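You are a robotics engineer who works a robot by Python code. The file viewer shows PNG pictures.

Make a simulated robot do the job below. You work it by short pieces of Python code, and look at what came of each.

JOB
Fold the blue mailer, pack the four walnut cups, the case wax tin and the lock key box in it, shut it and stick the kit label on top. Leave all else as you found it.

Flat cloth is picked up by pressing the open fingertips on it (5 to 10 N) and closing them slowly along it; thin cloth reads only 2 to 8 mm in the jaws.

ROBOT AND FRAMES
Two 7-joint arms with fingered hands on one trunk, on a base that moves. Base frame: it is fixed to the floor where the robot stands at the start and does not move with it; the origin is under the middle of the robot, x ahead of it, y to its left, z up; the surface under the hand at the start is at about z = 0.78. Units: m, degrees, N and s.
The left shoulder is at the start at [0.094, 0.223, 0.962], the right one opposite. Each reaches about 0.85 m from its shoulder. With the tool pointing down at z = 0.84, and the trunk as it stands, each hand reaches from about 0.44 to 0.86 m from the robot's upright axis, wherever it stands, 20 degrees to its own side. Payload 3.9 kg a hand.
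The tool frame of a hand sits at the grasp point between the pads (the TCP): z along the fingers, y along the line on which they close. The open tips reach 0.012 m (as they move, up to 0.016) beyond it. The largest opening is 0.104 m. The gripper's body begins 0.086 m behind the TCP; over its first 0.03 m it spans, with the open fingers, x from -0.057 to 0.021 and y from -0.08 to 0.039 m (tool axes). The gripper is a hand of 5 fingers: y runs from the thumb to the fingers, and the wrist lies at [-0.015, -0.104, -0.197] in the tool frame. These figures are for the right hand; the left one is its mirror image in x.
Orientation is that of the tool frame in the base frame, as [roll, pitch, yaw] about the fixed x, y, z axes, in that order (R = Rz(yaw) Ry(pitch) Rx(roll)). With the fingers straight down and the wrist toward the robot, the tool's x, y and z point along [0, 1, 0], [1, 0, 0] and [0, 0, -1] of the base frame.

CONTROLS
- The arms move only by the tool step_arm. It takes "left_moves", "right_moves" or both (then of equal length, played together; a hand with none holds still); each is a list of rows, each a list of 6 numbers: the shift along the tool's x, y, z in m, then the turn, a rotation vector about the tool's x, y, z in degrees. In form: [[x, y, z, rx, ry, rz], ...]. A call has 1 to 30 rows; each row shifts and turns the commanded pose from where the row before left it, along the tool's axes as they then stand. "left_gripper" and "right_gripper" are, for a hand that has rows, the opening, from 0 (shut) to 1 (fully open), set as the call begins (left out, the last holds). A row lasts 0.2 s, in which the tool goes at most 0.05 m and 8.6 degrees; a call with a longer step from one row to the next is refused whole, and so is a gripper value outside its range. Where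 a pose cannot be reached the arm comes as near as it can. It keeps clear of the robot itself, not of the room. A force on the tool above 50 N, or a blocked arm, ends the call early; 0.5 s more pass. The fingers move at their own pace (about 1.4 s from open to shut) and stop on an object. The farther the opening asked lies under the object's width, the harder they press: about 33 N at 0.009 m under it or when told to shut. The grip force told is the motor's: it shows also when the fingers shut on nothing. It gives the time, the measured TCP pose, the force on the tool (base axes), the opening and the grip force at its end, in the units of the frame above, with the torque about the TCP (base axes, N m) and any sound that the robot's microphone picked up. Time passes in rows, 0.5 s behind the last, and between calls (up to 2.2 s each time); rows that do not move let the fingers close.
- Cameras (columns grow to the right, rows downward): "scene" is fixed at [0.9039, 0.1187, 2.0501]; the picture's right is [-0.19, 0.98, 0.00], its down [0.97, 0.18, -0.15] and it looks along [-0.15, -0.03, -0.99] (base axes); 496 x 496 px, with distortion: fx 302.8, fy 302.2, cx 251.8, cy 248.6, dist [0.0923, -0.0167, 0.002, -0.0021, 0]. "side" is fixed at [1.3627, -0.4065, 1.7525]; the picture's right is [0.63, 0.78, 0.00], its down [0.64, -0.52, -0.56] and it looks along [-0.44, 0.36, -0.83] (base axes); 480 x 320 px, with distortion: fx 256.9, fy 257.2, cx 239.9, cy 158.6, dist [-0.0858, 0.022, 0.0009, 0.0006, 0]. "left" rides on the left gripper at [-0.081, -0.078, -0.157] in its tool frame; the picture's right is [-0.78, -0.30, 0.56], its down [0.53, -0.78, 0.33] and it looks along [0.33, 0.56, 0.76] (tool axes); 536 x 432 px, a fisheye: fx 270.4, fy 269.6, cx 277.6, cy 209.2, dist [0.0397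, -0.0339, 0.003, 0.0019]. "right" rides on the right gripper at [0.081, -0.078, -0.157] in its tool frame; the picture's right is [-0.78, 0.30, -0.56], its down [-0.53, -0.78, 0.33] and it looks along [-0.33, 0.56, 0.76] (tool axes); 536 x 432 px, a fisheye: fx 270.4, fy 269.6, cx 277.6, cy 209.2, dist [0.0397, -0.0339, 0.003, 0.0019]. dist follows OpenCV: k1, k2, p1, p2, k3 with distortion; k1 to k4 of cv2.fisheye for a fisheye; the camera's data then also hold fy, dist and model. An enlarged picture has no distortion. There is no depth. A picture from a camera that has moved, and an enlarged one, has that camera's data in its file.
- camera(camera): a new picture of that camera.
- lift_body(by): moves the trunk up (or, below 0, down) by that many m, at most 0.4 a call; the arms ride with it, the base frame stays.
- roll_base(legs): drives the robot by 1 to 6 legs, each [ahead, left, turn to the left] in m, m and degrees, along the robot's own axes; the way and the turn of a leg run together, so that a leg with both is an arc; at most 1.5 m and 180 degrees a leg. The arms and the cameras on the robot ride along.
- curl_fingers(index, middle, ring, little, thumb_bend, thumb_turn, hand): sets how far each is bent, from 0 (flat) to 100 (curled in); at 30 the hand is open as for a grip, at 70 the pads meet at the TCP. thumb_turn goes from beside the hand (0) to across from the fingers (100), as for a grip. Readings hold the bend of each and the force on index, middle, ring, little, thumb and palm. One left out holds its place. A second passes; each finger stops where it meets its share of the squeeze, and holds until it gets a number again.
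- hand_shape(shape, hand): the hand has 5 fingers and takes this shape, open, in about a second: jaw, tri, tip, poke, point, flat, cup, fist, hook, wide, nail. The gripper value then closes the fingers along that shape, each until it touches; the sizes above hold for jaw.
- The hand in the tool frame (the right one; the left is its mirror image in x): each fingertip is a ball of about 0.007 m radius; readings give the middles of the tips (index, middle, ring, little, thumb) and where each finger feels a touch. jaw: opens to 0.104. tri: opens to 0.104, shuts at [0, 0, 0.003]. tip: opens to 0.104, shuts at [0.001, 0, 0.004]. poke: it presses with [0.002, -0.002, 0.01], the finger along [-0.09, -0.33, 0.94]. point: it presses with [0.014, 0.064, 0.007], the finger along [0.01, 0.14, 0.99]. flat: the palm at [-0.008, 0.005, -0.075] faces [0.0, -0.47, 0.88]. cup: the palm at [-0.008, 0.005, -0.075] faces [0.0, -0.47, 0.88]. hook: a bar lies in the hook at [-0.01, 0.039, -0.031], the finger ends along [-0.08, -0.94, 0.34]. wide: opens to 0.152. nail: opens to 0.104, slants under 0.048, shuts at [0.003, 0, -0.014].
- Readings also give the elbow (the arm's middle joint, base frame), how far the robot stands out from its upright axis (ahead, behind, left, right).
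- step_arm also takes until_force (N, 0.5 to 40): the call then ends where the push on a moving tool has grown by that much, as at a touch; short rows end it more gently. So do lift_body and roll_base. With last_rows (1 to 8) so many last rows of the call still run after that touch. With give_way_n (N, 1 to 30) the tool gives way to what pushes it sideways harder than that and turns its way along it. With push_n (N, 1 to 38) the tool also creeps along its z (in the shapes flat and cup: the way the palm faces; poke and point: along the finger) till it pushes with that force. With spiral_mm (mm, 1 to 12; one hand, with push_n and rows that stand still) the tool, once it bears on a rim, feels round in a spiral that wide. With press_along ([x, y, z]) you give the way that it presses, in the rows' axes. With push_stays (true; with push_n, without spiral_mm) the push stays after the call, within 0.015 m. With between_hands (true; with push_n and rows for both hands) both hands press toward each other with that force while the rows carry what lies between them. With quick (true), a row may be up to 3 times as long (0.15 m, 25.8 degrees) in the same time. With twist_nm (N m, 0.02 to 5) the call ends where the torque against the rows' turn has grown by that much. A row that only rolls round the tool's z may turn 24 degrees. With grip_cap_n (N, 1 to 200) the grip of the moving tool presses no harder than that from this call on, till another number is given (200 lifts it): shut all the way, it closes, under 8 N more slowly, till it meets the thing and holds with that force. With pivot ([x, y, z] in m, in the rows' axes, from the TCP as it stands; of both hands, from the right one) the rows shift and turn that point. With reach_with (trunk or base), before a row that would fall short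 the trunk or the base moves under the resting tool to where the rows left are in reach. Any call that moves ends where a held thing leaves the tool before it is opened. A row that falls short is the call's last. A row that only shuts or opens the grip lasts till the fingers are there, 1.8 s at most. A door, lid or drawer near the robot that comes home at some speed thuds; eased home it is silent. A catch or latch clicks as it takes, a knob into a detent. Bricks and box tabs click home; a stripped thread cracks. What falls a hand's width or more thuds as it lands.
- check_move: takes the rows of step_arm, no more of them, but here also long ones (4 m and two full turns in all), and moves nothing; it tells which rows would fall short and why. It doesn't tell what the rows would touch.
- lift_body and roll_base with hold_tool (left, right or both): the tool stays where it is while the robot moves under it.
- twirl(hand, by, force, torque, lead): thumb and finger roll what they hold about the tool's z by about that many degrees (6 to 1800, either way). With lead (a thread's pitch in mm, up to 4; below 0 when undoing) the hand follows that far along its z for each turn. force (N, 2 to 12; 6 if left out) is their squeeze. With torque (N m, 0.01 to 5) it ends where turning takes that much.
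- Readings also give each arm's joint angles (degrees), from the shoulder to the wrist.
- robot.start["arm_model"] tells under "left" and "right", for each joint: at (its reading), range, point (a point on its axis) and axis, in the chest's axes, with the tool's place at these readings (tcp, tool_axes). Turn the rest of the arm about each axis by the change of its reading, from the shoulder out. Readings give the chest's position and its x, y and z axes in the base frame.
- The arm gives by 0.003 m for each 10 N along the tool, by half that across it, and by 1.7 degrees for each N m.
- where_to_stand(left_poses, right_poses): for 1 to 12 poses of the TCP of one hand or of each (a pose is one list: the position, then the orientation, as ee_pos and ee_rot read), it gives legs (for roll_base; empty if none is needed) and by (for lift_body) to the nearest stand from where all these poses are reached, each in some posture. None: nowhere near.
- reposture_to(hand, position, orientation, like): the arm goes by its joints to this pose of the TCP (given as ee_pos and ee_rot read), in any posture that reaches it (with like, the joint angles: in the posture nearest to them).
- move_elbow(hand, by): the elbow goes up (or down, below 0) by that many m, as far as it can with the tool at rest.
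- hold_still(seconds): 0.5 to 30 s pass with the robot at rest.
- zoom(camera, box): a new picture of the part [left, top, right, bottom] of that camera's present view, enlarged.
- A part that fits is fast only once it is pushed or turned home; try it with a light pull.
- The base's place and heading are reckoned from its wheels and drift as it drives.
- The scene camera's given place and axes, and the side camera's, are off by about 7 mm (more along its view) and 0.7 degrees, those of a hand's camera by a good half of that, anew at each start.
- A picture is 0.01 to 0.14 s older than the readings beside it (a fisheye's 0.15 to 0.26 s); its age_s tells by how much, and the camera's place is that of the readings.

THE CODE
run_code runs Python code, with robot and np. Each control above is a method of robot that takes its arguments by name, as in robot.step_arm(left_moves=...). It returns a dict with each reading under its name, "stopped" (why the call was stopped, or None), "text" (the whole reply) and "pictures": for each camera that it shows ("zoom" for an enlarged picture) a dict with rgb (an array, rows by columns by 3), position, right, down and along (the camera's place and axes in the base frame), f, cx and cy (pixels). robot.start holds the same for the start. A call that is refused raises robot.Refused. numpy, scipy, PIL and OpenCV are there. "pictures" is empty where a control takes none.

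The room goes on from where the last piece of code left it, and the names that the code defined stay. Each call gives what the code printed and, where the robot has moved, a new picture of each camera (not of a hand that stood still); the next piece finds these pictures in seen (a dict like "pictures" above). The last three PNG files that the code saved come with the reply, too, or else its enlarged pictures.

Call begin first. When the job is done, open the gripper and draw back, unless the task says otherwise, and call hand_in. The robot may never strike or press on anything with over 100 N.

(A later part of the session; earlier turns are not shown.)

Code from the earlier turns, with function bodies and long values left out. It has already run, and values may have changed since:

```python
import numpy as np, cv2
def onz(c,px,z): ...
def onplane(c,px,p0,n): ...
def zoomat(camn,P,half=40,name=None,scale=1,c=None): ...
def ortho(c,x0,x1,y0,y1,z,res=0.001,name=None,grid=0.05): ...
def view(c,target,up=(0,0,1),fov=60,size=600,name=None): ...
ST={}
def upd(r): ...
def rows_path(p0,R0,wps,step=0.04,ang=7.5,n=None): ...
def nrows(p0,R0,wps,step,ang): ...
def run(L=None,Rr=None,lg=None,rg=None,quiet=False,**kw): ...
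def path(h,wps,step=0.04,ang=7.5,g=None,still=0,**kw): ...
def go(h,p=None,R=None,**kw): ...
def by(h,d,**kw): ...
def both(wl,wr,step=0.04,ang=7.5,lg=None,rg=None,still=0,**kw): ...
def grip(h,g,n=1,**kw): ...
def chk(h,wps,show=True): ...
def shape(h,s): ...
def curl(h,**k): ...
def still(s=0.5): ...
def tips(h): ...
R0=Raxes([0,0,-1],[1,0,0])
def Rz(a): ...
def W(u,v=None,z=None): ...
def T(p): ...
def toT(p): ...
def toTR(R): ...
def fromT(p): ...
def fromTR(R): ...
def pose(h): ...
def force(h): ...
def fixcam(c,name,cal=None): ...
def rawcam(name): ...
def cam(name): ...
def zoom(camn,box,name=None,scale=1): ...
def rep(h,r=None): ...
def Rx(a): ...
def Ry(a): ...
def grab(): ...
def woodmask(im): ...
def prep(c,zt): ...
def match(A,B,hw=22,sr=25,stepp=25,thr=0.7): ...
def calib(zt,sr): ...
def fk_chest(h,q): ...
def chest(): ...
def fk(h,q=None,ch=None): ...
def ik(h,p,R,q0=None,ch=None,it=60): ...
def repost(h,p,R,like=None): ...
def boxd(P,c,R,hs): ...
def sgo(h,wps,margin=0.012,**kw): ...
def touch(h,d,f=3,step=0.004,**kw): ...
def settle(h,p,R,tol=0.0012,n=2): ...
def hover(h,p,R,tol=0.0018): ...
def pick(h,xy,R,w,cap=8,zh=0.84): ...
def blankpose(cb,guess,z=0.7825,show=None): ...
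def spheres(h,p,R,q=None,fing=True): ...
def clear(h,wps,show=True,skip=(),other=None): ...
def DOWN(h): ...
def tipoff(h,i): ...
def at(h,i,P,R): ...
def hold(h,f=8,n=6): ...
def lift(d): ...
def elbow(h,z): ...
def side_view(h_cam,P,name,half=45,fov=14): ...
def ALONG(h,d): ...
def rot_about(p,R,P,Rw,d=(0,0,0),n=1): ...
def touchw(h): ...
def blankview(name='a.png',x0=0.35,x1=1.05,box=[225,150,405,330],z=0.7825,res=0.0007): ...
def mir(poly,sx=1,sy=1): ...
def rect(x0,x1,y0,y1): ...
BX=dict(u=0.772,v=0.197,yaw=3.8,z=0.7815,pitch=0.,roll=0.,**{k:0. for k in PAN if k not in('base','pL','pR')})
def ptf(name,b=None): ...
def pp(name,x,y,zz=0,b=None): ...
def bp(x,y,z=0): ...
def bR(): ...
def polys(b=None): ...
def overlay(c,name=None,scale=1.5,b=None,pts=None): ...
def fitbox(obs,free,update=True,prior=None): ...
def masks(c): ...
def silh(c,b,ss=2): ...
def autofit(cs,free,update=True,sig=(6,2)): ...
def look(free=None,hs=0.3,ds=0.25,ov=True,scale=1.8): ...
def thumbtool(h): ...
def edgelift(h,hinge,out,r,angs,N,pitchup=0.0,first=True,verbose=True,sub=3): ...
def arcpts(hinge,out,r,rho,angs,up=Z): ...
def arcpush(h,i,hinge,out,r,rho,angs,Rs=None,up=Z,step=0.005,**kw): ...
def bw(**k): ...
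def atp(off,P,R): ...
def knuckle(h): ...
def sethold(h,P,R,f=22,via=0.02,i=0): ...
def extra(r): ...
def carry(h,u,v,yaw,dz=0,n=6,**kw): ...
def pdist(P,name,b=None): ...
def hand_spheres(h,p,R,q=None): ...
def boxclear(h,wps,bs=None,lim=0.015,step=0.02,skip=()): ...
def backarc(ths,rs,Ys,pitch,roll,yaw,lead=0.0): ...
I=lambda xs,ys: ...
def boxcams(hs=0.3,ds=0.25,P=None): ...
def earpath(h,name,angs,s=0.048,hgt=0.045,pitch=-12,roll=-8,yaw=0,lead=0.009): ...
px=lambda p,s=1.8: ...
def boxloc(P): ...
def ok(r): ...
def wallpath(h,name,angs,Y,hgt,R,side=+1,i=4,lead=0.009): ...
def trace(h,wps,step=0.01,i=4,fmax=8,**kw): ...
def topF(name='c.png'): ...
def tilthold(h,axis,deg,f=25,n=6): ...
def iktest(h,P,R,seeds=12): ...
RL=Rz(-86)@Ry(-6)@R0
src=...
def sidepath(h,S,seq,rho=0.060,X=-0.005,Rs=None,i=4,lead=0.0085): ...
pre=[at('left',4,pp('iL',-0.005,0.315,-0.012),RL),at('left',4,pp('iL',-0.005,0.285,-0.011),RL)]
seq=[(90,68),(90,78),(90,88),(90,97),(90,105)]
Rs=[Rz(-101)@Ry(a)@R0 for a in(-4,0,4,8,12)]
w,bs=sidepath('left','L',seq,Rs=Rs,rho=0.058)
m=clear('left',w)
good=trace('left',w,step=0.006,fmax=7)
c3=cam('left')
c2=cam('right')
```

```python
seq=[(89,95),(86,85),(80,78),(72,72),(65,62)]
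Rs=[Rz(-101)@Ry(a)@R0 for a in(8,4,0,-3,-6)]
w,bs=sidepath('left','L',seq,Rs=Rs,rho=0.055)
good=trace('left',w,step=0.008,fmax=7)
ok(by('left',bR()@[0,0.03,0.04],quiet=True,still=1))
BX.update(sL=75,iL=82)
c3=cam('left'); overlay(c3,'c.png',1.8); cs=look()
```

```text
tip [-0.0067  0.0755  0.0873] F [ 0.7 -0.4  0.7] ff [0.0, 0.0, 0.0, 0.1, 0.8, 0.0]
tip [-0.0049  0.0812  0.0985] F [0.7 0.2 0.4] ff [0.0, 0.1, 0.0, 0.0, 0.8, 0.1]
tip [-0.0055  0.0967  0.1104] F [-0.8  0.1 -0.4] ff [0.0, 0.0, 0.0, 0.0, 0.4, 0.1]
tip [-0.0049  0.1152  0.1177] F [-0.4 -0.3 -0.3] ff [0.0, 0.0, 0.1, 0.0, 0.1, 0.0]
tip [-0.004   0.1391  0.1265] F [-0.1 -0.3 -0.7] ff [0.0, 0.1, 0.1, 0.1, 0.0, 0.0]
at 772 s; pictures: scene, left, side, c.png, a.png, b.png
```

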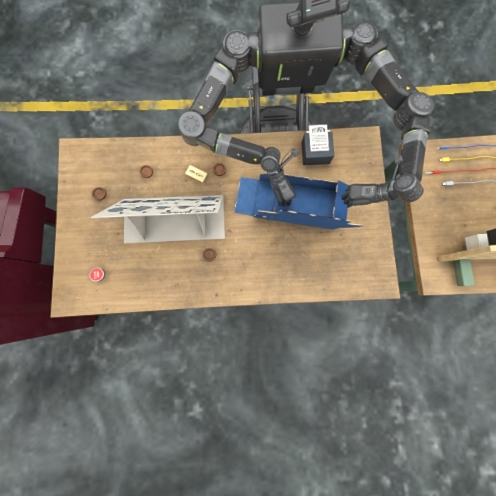

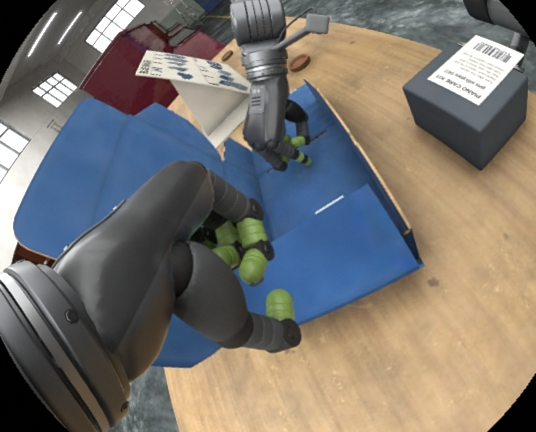

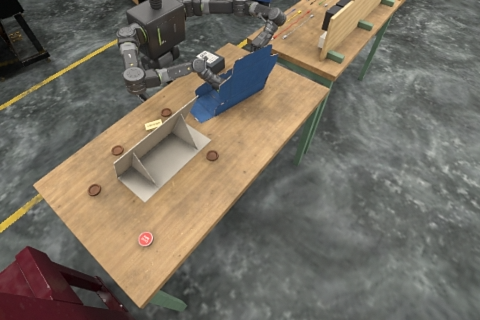

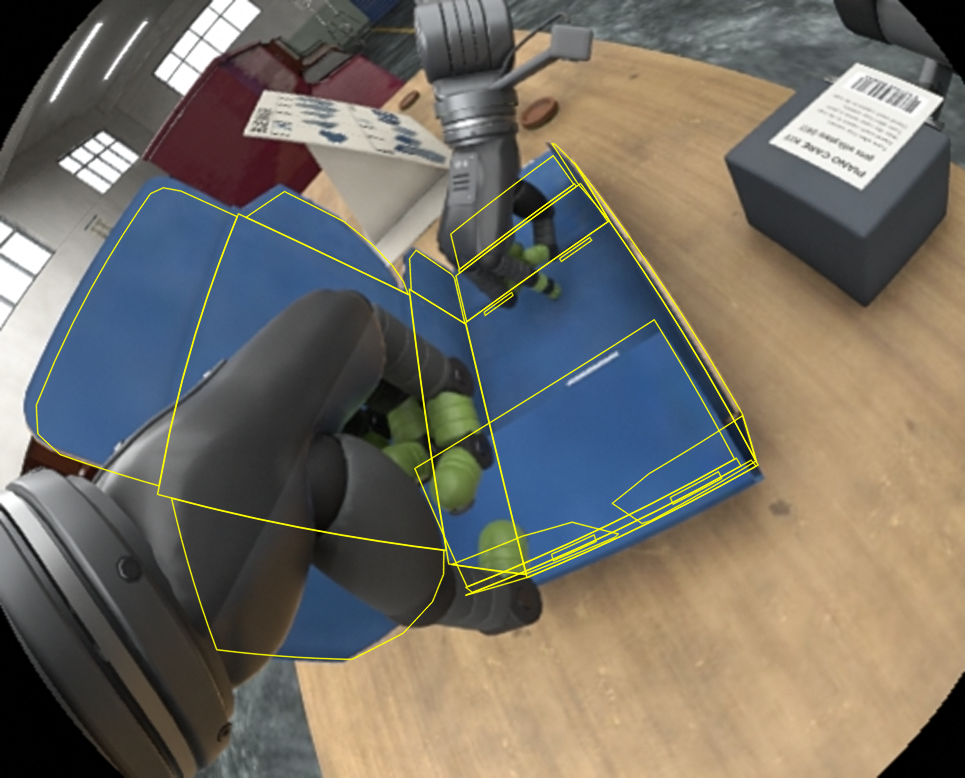

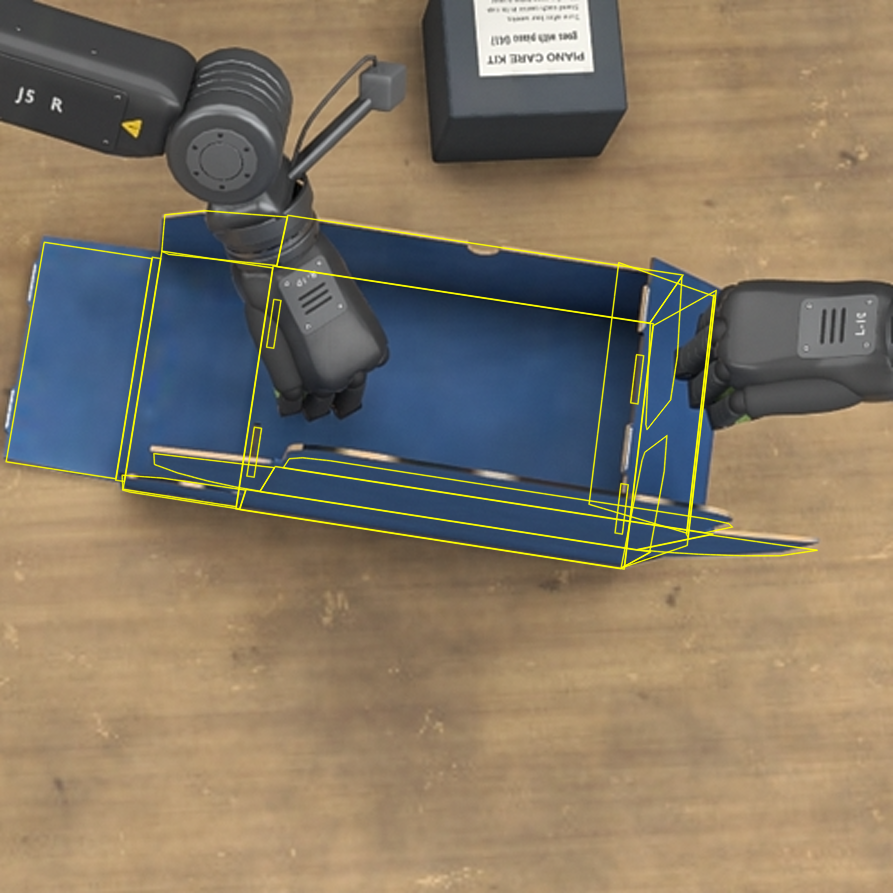

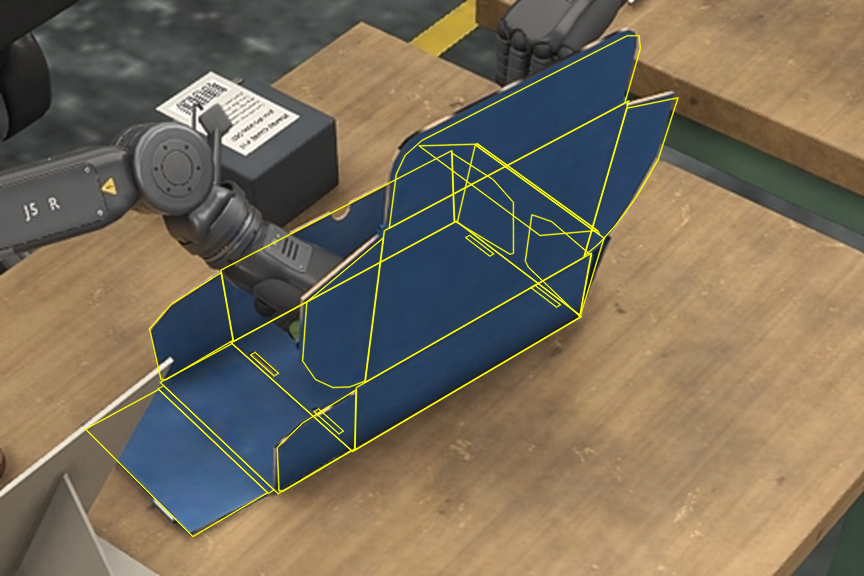

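```python
BX.update(sL=68,iL=76,B=86.5,lid=-5)
RJ=bR()@Rz(-90)@Ry(-10)@R0
ok(sgo('left',[(bp(-0.011,0.165,0.17),RJ)],quiet=True))
shape('left','jaw')
JT={}
for g in (0,0.15,0.3,0.45,0.6,0.8,1.0):
    grip('left',g,quiet=True); still(0.5); JT[g]=np.array(ST['left_fingertips']); print(g,ST['left_grip_width'],JT[g][[0,1,2,3,4]].round(4).tolist())
c3=cam('left'); overlay(c3,'c.png',1.8)
```

```text
left clear {} ik err 0.000 0.0 [105.  30. -79.  43. 131. -98. -81.]
0 0.02 [[-0.0059, 0.0339, 0.008], [0.0098, -0.008, -0.0013], [0.0288, 0.0243, 0.0002], [0.0435, 0.0263, -0.0116], [-0.0054, 0.0239, -0.0119]]
0.15 0.0167 [[-0.0064, 0.0189, 0.004], [0.0108, 0.014, 0.0038], [0.028, 0.0161, -0.0005], [0.0436, 0.0179, -0.0118], [-0.0008, -0.014, 0.0026]]
0.3 0.0311 [[-0.0064, 0.0225, 0.0044], [0.011, 0.0238, 0.0044], [0.0278, 0.0232, -0.0001], [0.0426, 0.0253, -0.012], [-0.0003, -0.0227, 0.0036]]
0.45 0.0466 [[-0.0056, 0.0312, 0.0037], [0.0111, 0.0305, 0.0039], [0.0278, 0.031, -0.0004], [0.042, 0.0332, -0.0126], [0.0003, -0.0306, 0.0029]]
0.6 0.0615 [[-0.0057, 0.0382, 0.0034], [0.0102, 0.0378, 0.0048], [0.0276, 0.0393, 0.0005], [0.0421, 0.041, -0.0127], [-0.0006, -0.0393, 0.0035]]
0.8 0.0832 [[-0.0059, 0.0493, 0.0041], [0.0112, 0.0487, 0.0038], [0.0281, 0.048, -0.0001], [0.0423, 0.0492, -0.0152], [-0.0001, -0.0504, 0.003]]
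1.0 0.1037 [[-0.006, 0.0579, 0.0028], [0.0111, 0.0589, 0.0035], [0.0284, 0.0587, -0.0006], [0.0434, 0.0564, -0.0185], [0.0003, -0.0588, 0.0022]]
at 787 s; pictures: scene, left, side, c.png
```

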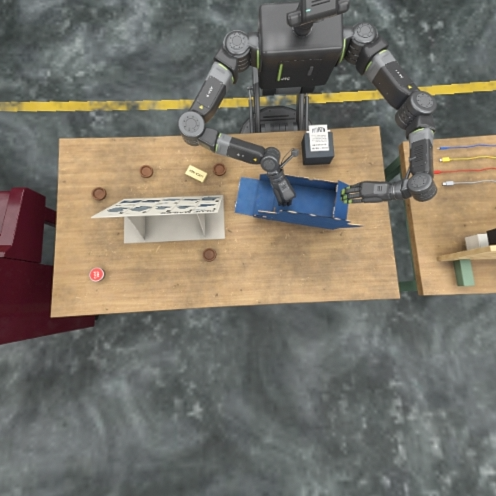

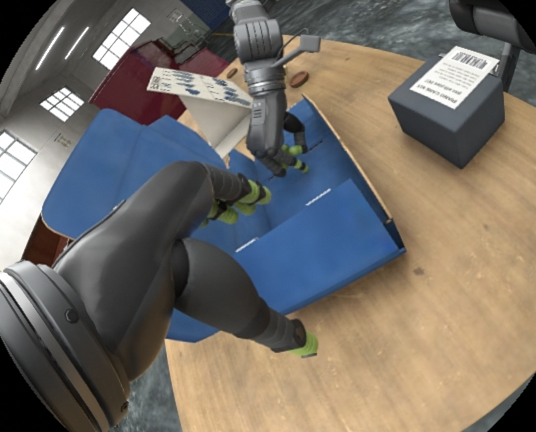

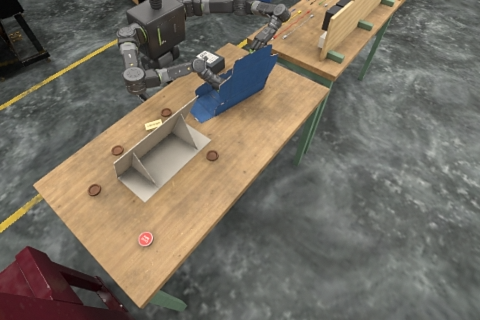

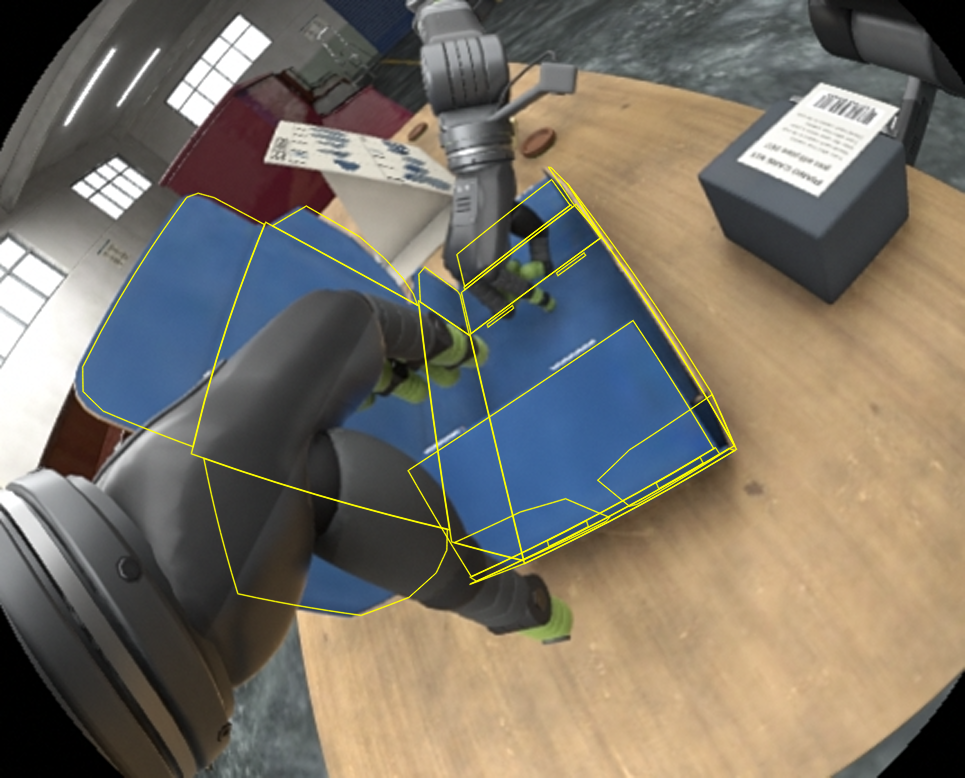

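```python
src='''
def rollpath(h,S,seq,X=-0.008):
    """seq: (s,i,rho,pitch,Ythumb or None, g)"""
    sy=1 if S=='L' else -1; out=[]
    for a,b_,rho,pt,Yt,g in seq:
        b=bw(**{'s'+S:a,'i'+S:b_}); R=bR()@Rz(-90*sy)@Ry(pt)@R0
        Pf=pp('i'+S,X,sy*(0.217+rho),-0.0085,b)
        if Yt: g=((Yt-abs(boxloc(Pf)[1]))/np.cos(np.radians(pt))-0.0145)/0.104
        out.append((Pf-R@np.array([0,0.007+0.052*g,0.004]),R,float(max(g,0)),b))
    return out
def rollrun(h,plan,fmax=10,cap=15,step=0.005):
    for p,R,g,b in plan:
        r=path(h,[(p,R)],step=step,g=g,still=1,quiet=True,grip_cap_n=cap); F=force(h)@bR(); T=boxloc(tips(h))
        print('g %.2f w %.4f idx'%(g,ST[h+'_grip_width']),T[0],'th',T[4],'F',F.round(1),'ff',ST[h+'_finger forces'])
        if r['stopped'] or np.linalg.norm(F)>fmax: print('HALT'); return False
        BX.update({k:b[k] for k in b if k[0] in 'si'})
    return True
'''
open('lib9.py','a').write(src); exec(src)
seq=[(60,65,0.052,-10,None,0.7),(68,76,0.052,-10,None,0.7),(78,80,0.052,-10,None,0.7),(87,84,0.053,-10,None,0.68),(90,94,0.054,-10,None,0.66),(90,104,0.055,-10,0.148,0),(90,114,0.055,-9,0.1435,0),(90,124,0.055,-7,0.143,0),(90,134,0.055,-5,0.143,0)]
plan=rollpath('left','L',seq)
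for p,R,g,b in plan: print(round(g,2),boxloc(p+R@[0,0.007+0.052*g,0.004]),boxloc(p+R@[0,-0.0075-0.052*g,0.003]))
m=clear('left',[(p,R) for p,R,g,b in plan]); assert m>0.01
good=rollrun('left',plan)
c3=cam('left'); overlay(c3,'c.png',1.8);c2=cam('right'); overlay(c2,'b.png',1.8)
```

```text
0.7 [-0.008   0.1489  0.121 ] [-0.008   0.235   0.1068]
0.7 [-0.008   0.1235  0.1155] [-0.008   0.2096  0.1014]
0.7 [-0.008   0.1014  0.109 ] [-0.008   0.1875  0.0948]
0.68 [-0.008   0.0823  0.0992] [-0.008   0.1664  0.0854]
0.66 [-0.008   0.0742  0.0868] [-0.008   0.1562  0.0734]
0.59 [-0.008   0.0728  0.0766] [-0.008   0.1482  0.0644]
0.53 [-0.008   0.0743  0.0667] [-0.008   0.1437  0.0567]
0.5 [-0.008   0.0774  0.0571] [-0.008   0.1431  0.05  ]
0.45 [-0.008   0.082   0.0483] [-0.008   0.1431  0.0439]
left clear {} ik err 0.000 0.0 [ 95.  30. -82.  56. 124. -82. -79.]
g 0.70 w 0.0730 idx [-0.0127  0.1447  0.1214] th [-0.0067  0.2315  0.1077] F [-0.1  0.1  0.6] ff [0.0, 0.0, 0.1, 0.1, 0.1, 0.0]
g 0.70 w 0.0730 idx [-0.0144  0.1248  0.1152] th [-0.0083  0.2115  0.1008] F [-0.5  0.2 -0.3] ff [0.0, 0.1, 0.0, 0.1, 0.0, 0.0]
g 0.70 w 0.0731 idx [-0.015  0.1    0.109] th [-0.0095  0.1868  0.0949] F [0.7 0.8 0. ] ff [0.2, 0.1, 0.0, 0.1, 0.1, 0.0]
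g 0.68 w 0.0700 idx [-0.0131  0.0837  0.1005] th [-0.0083  0.1679  0.0867] F [ 0.5 -0.1  0.5] ff [0.1, 0.7, 0.0, 0.0, 0.0, 0.1]
g 0.66 w 0.0686 idx [-0.014   0.0745  0.0867] th [-0.0076  0.1567  0.0726] F [-0.3 -0.4  1.2] ff [0.0, 0.7, 0.0, 0.0, 0.0, 0.1]
g 0.59 w 0.0644 idx [-0.0149  0.0715  0.0783] th [-0.0077  0.1479  0.066 ] F [-0.4 -0.6  0.3] ff [0.1, 1.0, 0.0, 0.0, 0.0, 0.0]
g 0.53 w 0.0564 idx [-0.0156  0.0757  0.0645] th [-0.0075  0.1458  0.0535] F [ 0.5 -0.6  0.9] ff [0.2, 1.4, 0.1, 0.1, 0.0, 0.1]
g 0.50 w 0.0521 idx [-0.0126  0.0776  0.057 ] th [-0.0069  0.1452  0.0504] F [-0.  -0.4  1.5] ff [0.1, 1.4, 0.0, 0.1, 0.1, 0.0]
g 0.45 w 0.0468 idx [-0.0151  0.0817  0.05  ] th [-0.0094  0.1417  0.0459] F [-0.4 -0.6  2.2] ff [0.8, 1.7, 0.1, 0.0, 0.0, 0.0]
at 801 s; pictures: scene, left, side, c.png, b.png
```

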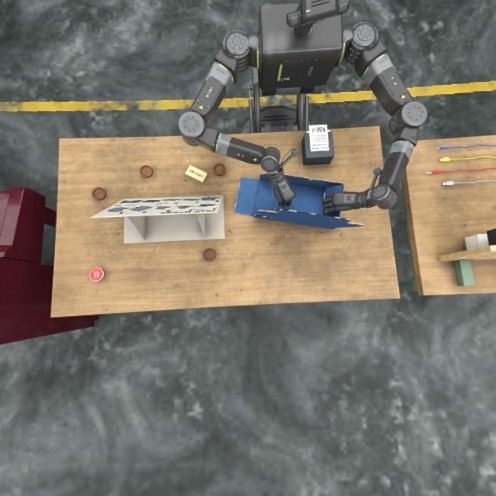

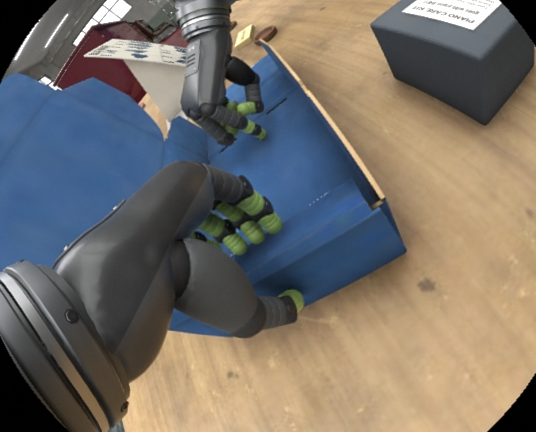

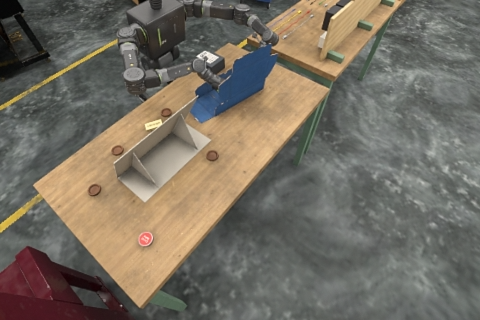

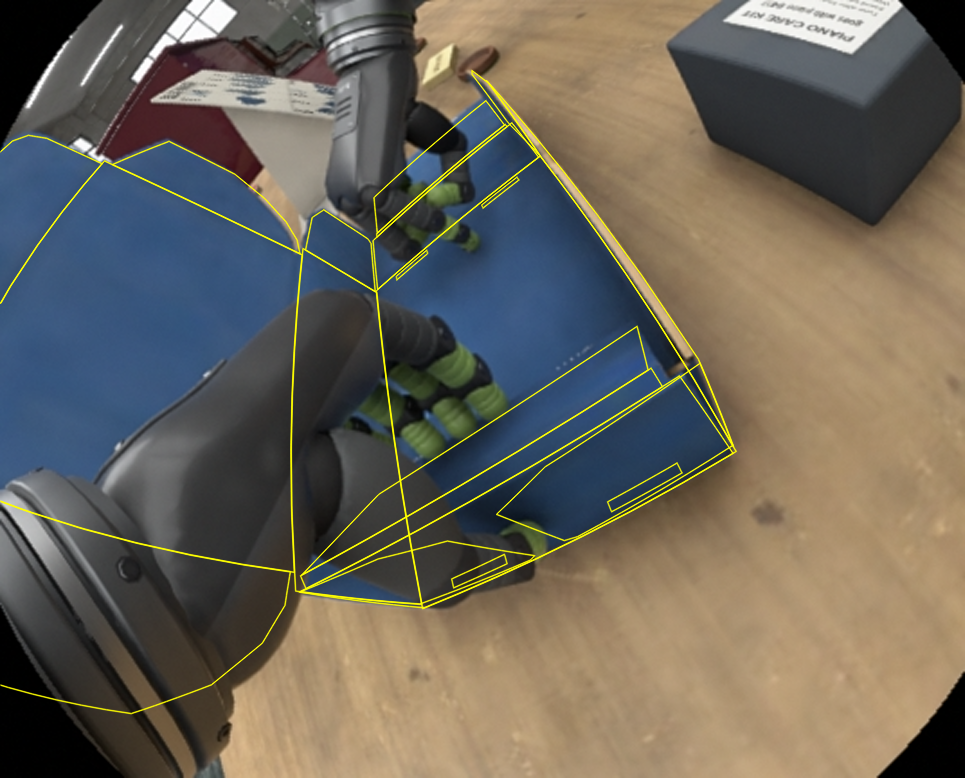

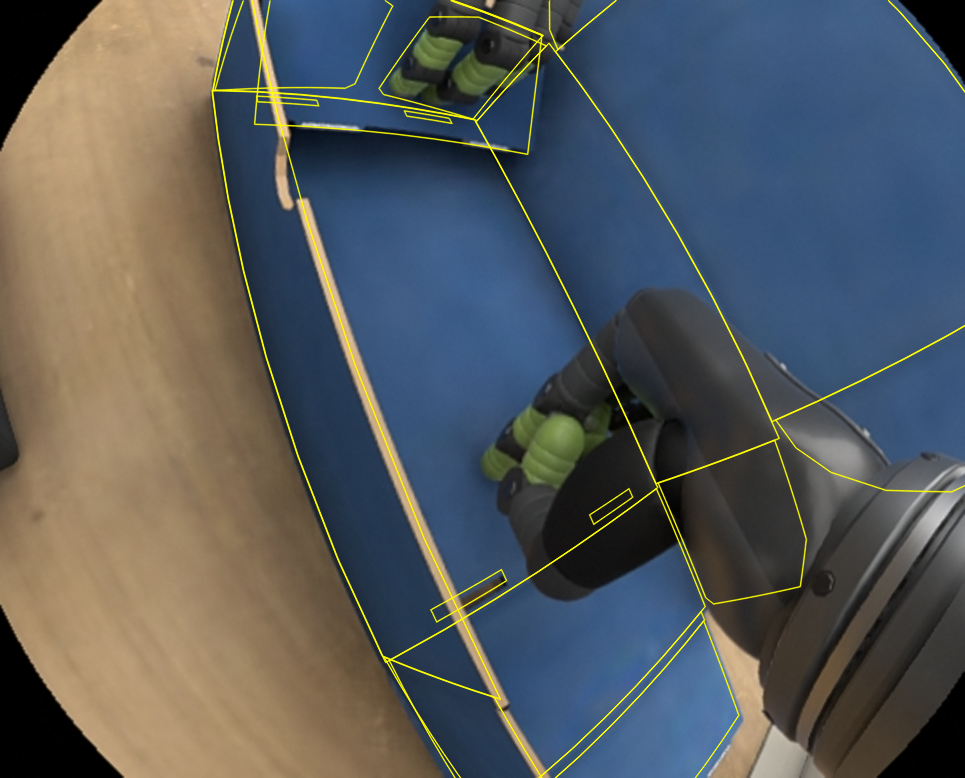

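```python
seq=[(90,144,0.055,-4,0.1425,0),(90,153,0.055,-3,0.1425,0),(90,161,0.055,-2,0.1425,0),(90,168,0.055,-1,0.1425,0),(90,174,0.055,0,0.1425,0),(90,180,0.055,0,0.1425,0)]
plan=rollpath('left','L',seq)
for p,R,g,b in plan: print(round(g,2),boxloc(p+R@[0,0.007+0.052*g,0.004]),boxloc(p+R@[0,-0.0075-0.052*g,0.003]))
m=clear('left',[(p,R) for p,R,g,b in plan]); assert m>0.01
good=rollrun('left',plan,cap=18)
c3=cam('left'); overlay(c3,'c.png',1.8);c2=cam('right'); overlay(c2,'b.png',1.8)
```

```text
0.39 [-0.008   0.0881  0.0404] [-0.008   0.1426  0.0375]
0.32 [-0.008   0.0946  0.0343] [-0.008   0.1426  0.0327]
0.26 [-0.008   0.1011  0.0298] [-0.008   0.1425  0.0293]
0.2 [-0.008   0.1073  0.0266] [-0.008   0.1425  0.027 ]
0.15 [-0.008   0.1128  0.0245] [-0.008   0.1425  0.0255]
0.09 [-0.008   0.1185  0.023 ] [-0.008   0.1425  0.024 ]
left clear {} ik err 0.000 0.0 [ 96.  30. -86.  56. 122. -81. -80.]
g 0.39 w 0.0418 idx [-0.0149  0.0858  0.0395] th [-0.0083  0.1398  0.0372] F [ 0.2 -2.5  3.9] ff [3.0, 2.0, 0.8, 0.0, 2.6, 0.0]
g 0.32 w 0.0407 idx [-0.0141  0.0884  0.0392] th [-0.0067  0.1405  0.0387] F [-1.6 -5.8  8.9] ff [4.7, 4.2, 1.4, 0.0, 1.1, 0.0]
HALT
at 803 s; pictures: scene, left, side, c.png, b.png
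```

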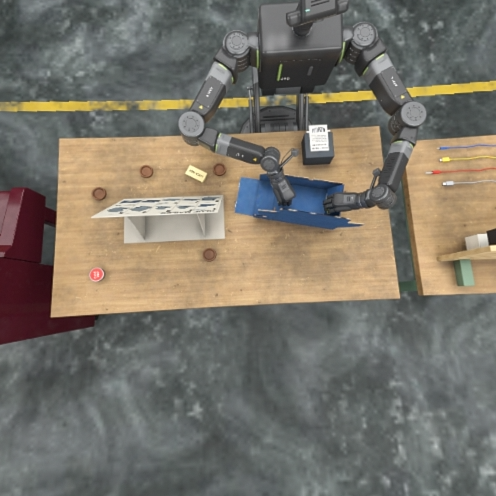

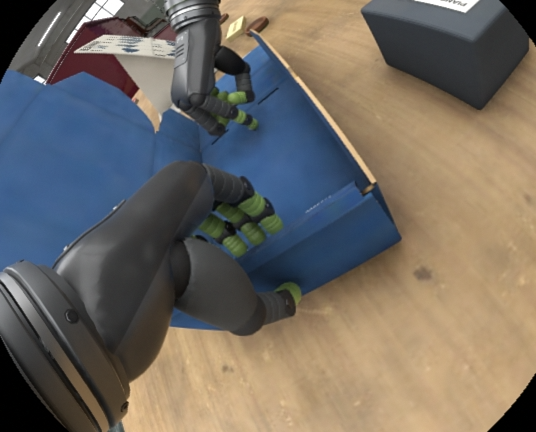

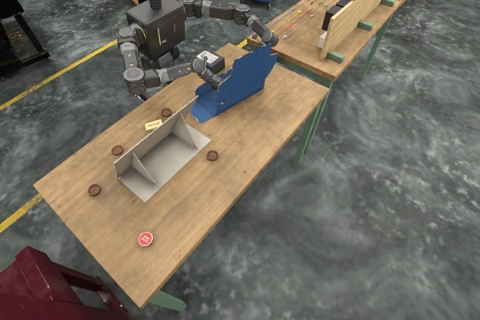

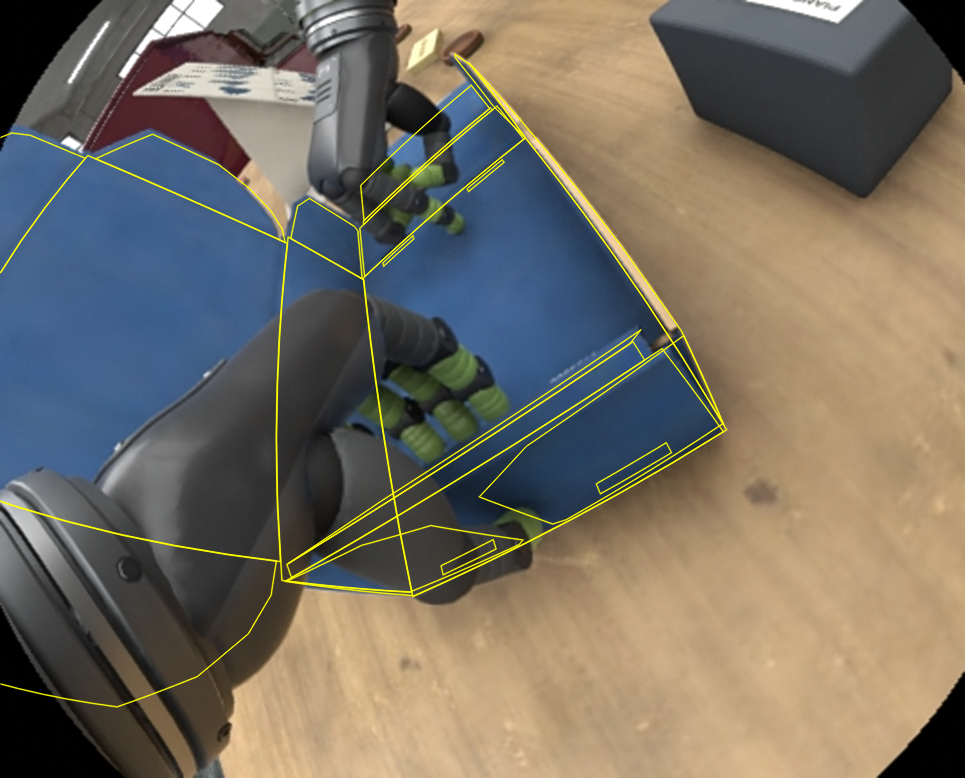

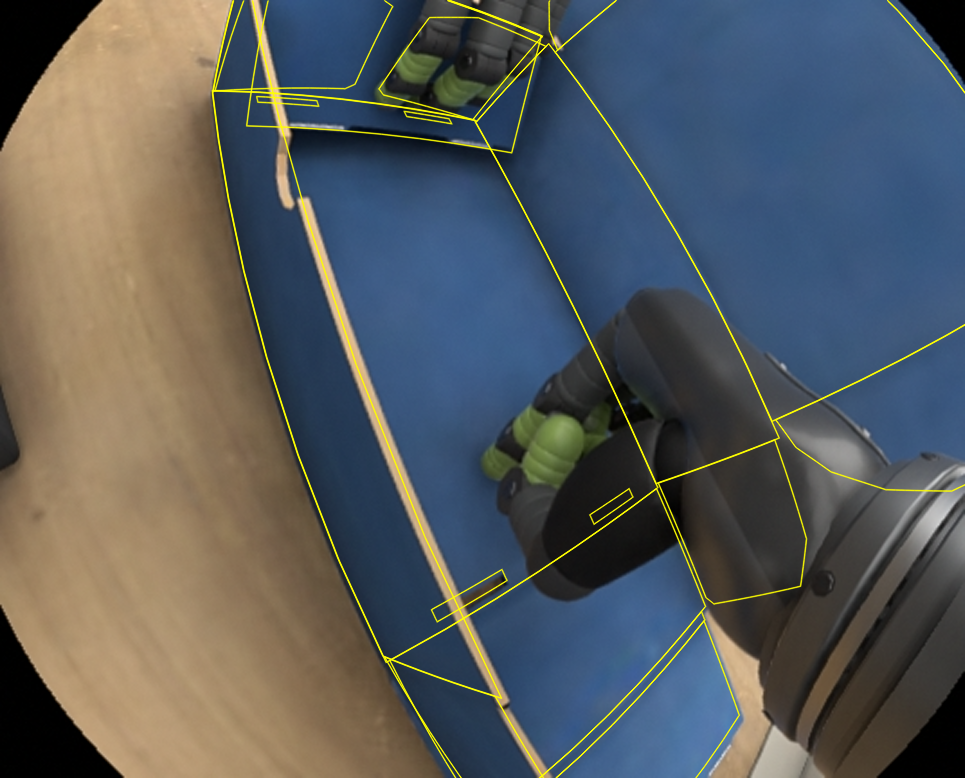

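```python
still(1.0); print(force('left')@bR(),ST['left_finger forces'],[None if t is None else boxloc(t).round(4) for t in touchw('left')])
a=zoomat('left',bp(-0.085,0.128,0.07),45,'a.png',1.6)
b=zoomat('right',bp(0,0.09,0.02),90,'b.png',1.6)
c=zoomat('side',bp(0.085,0.128,0.06),20,'c.png',1.6)
```

```text
[-1.202  -7.4843  8.8   ] [5.1, 3.8, 1.6, 0.0, 1.0, 0.1] [array([-0.014 ,  0.092 ,  0.0362]), array([0.0046, 0.0904, 0.0347]), array([0.0192, 0.0943, 0.0406]), None, array([-0.0071,  0.1331,  0.0394])]
at 804 s; pictures: scene, side, a.png, b.png, c.png
```

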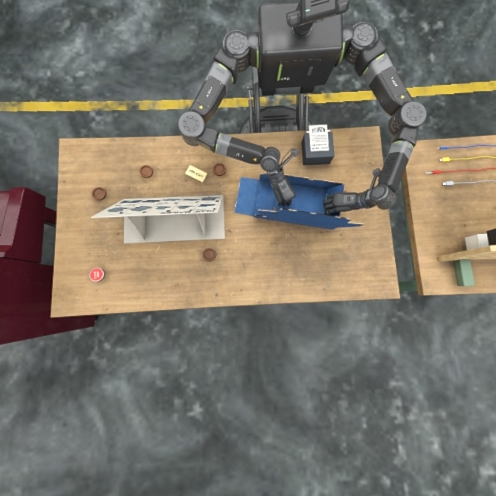

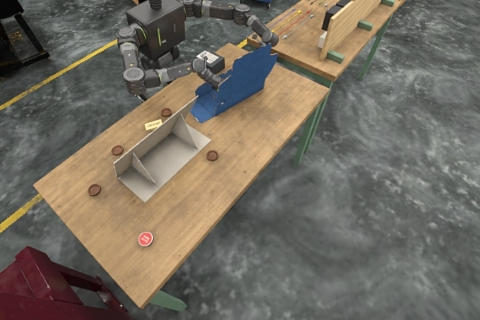

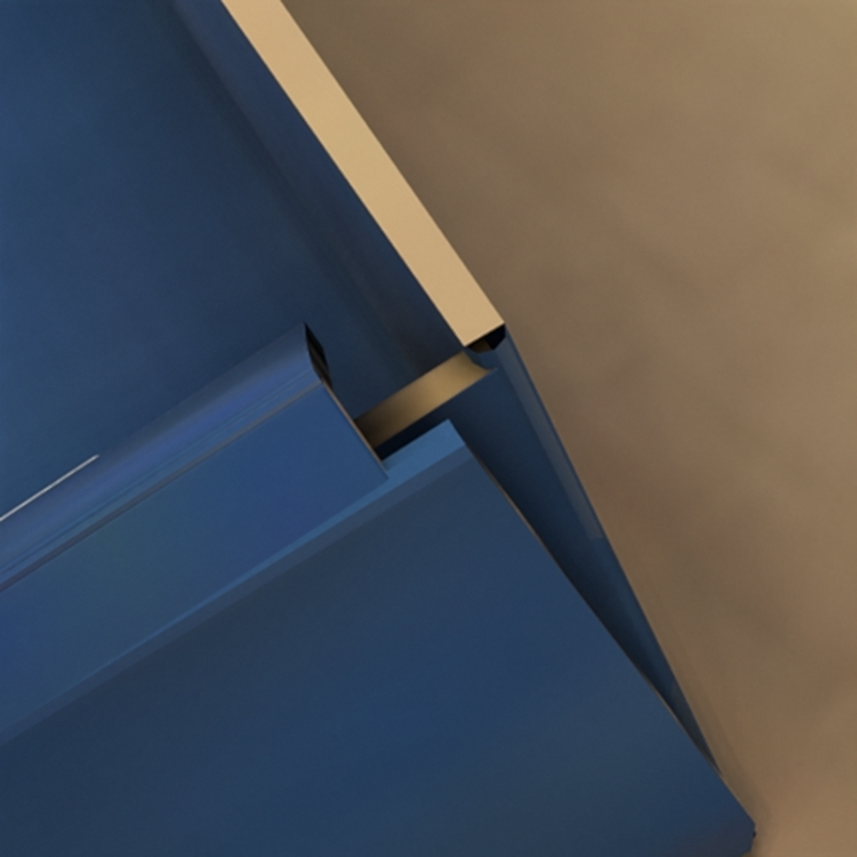

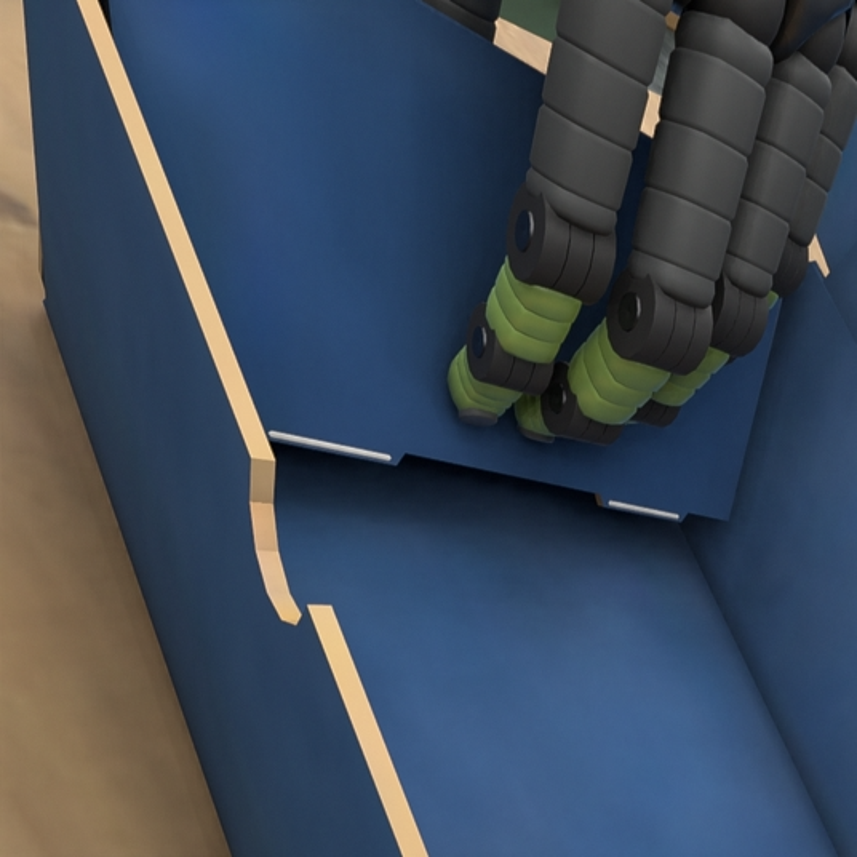

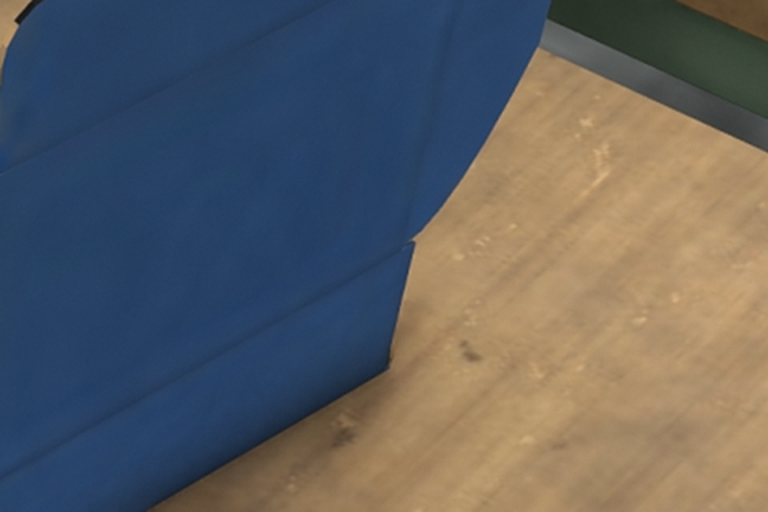

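```python
d=zoomat('left',bp(-0.046,0.085,0.015),45,'a.png',1.6)
for q in[(270,436),(391,458),(609,503),(679,517),(728,519),(403,455),(596,492)]:
    print(q,[boxloc(onz(b,px(q,1.6),0.7815+hh)).round(4) for hh in(0.002,0.008,0.014)])
print('spine corner',[boxloc(onplane(a,px(q,1.6),bp(-0.080,0,0),bR()@[1,0,0])).round(4) for q in[(303,321),(319,381),(387,476)]])
print('outer corner',[boxloc(onplane(a,px(q,1.6),bp(-0.0865,0,0),bR()@[1,0,0])).round(4) for q in[(449,419),(470,451),(754,824)]])
print('wall corner',[boxloc(onz(a,px(q,1.6),0.7815+0.076)).round(4) for q in[(466,346),(504,324)]])
```

```text
(270, 436) [array([-0.0503,  0.1025,  0.002 ]), array([-0.0536,  0.0954,  0.008 ]), array([-0.0568,  0.0883,  0.014 ])]
(391, 458) [array([-0.0194,  0.1034,  0.002 ]), array([-0.0239,  0.0963,  0.008 ]), array([-0.0283,  0.0891,  0.014 ])]
(609, 503) [array([0.0541, 0.1032, 0.002 ]), array([0.0469, 0.0961, 0.008 ]), array([0.0397, 0.0889, 0.014 ])]
(679, 517) [array([0.085 , 0.1033, 0.002 ]), array([0.0767, 0.0962, 0.008 ]), array([0.0683, 0.089 , 0.014 ])]
(728, 519) [array([0.1119, 0.1073, 0.002 ]), array([0.1026, 0.1001, 0.008 ]), array([0.0932, 0.0928, 0.014 ])]
(403, 455) [array([-0.0154,  0.1054,  0.002 ]), array([-0.02  ,  0.0982,  0.008 ]), array([-0.0245,  0.091 ,  0.014 ])]
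(596, 492) [array([0.0505, 0.1069, 0.002 ]), array([0.0435, 0.0996, 0.008 ]), array([0.0364, 0.0923, 0.014 ])]
spine corner [array([-0.08  ,  0.0767,  0.0133]), array([-0.08  ,  0.0967,  0.0335]), array([-0.08  ,  0.1033,  0.0268])]
outer corner [array([-0.0865,  0.1061,  0.0335]), array([-0.0865,  0.1097,  0.0341]), array([-0.0865,  0.1193, -0.0341])]
wall corner [array([-0.0909,  0.1289,  0.076 ]), array([-0.0932,  0.129 ,  0.076 ])]
at 804 s; pictures: a.png
```

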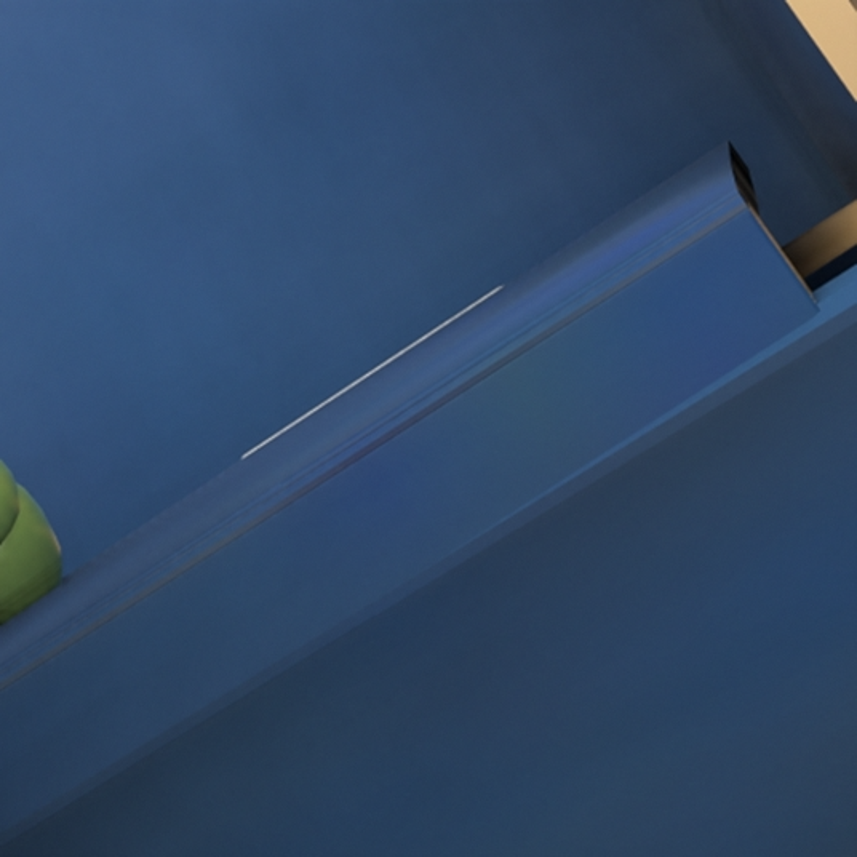

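```python
cs=boxcams(); autofit(cs,['B','lid','F'],update=False)
print(boxloc(a['position']))
e=zoomat('scene',bp(0.0,0.128,0.07),28,'a.png',1.8,c=fixcam(robot.start['pictures']['scene'],'scene'))
seq=[(90,140,0.055,-4,0.1425,0),(90,134,0.055,-5,0.143,0),(90,124,0.055,-7,0.143,0),(90,114,0.055,-9,0.1425,0),(90,104,0.055,-10,0.1425,0)]
good=rollrun('left',rollpath('left','L',seq),cap=18)
b=zoomat('right',bp(0,0.11,0.03),90,'b.png',1.6); overlay(b,'c.png',1.6)
```

```text
{'B': 85.5, 'lid': -3.6, 'F': 88.8}
[-0.0922  0.201   0.1875]
g 0.41 w 0.0430 idx [-0.0144  0.0857  0.0412] th [-0.0075  0.1417  0.0394] F [-0.9 -1.4  4.5] ff [1.7, 1.1, 1.0, 0.0, 0.0, 0.0]
g 0.45 w 0.0468 idx [-0.0145  0.0827  0.047 ] th [-0.0078  0.1411  0.0433] F [ 0.3 -0.4  0.1] ff [0.6, 0.2, 0.0, 0.1, 0.6, 0.1]
g 0.50 w 0.0518 idx [-0.014   0.0766  0.0572] th [-0.0072  0.1424  0.05  ] F [-0.3  1.1 -0.1] ff [0.4, 0.5, 0.0, 0.0, 1.5, 0.0]
g 0.52 w 0.0573 idx [-0.0155  0.0742  0.0663] th [-0.0099  0.1436  0.0568] F [0.9 1.1 0.5] ff [0.4, 0.3, 0.0, 0.0, 1.1, 0.0]
g 0.54 w 0.0557 idx [-0.0135  0.0745  0.0755] th [-0.0084  0.144   0.0655] F [-0.2  0.8 -0.6] ff [0.0, 0.2, 0.1, 0.0, 0.7, 0.0]
at 809 s; pictures: scene, left, side, a.png, b.png, c.png
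```

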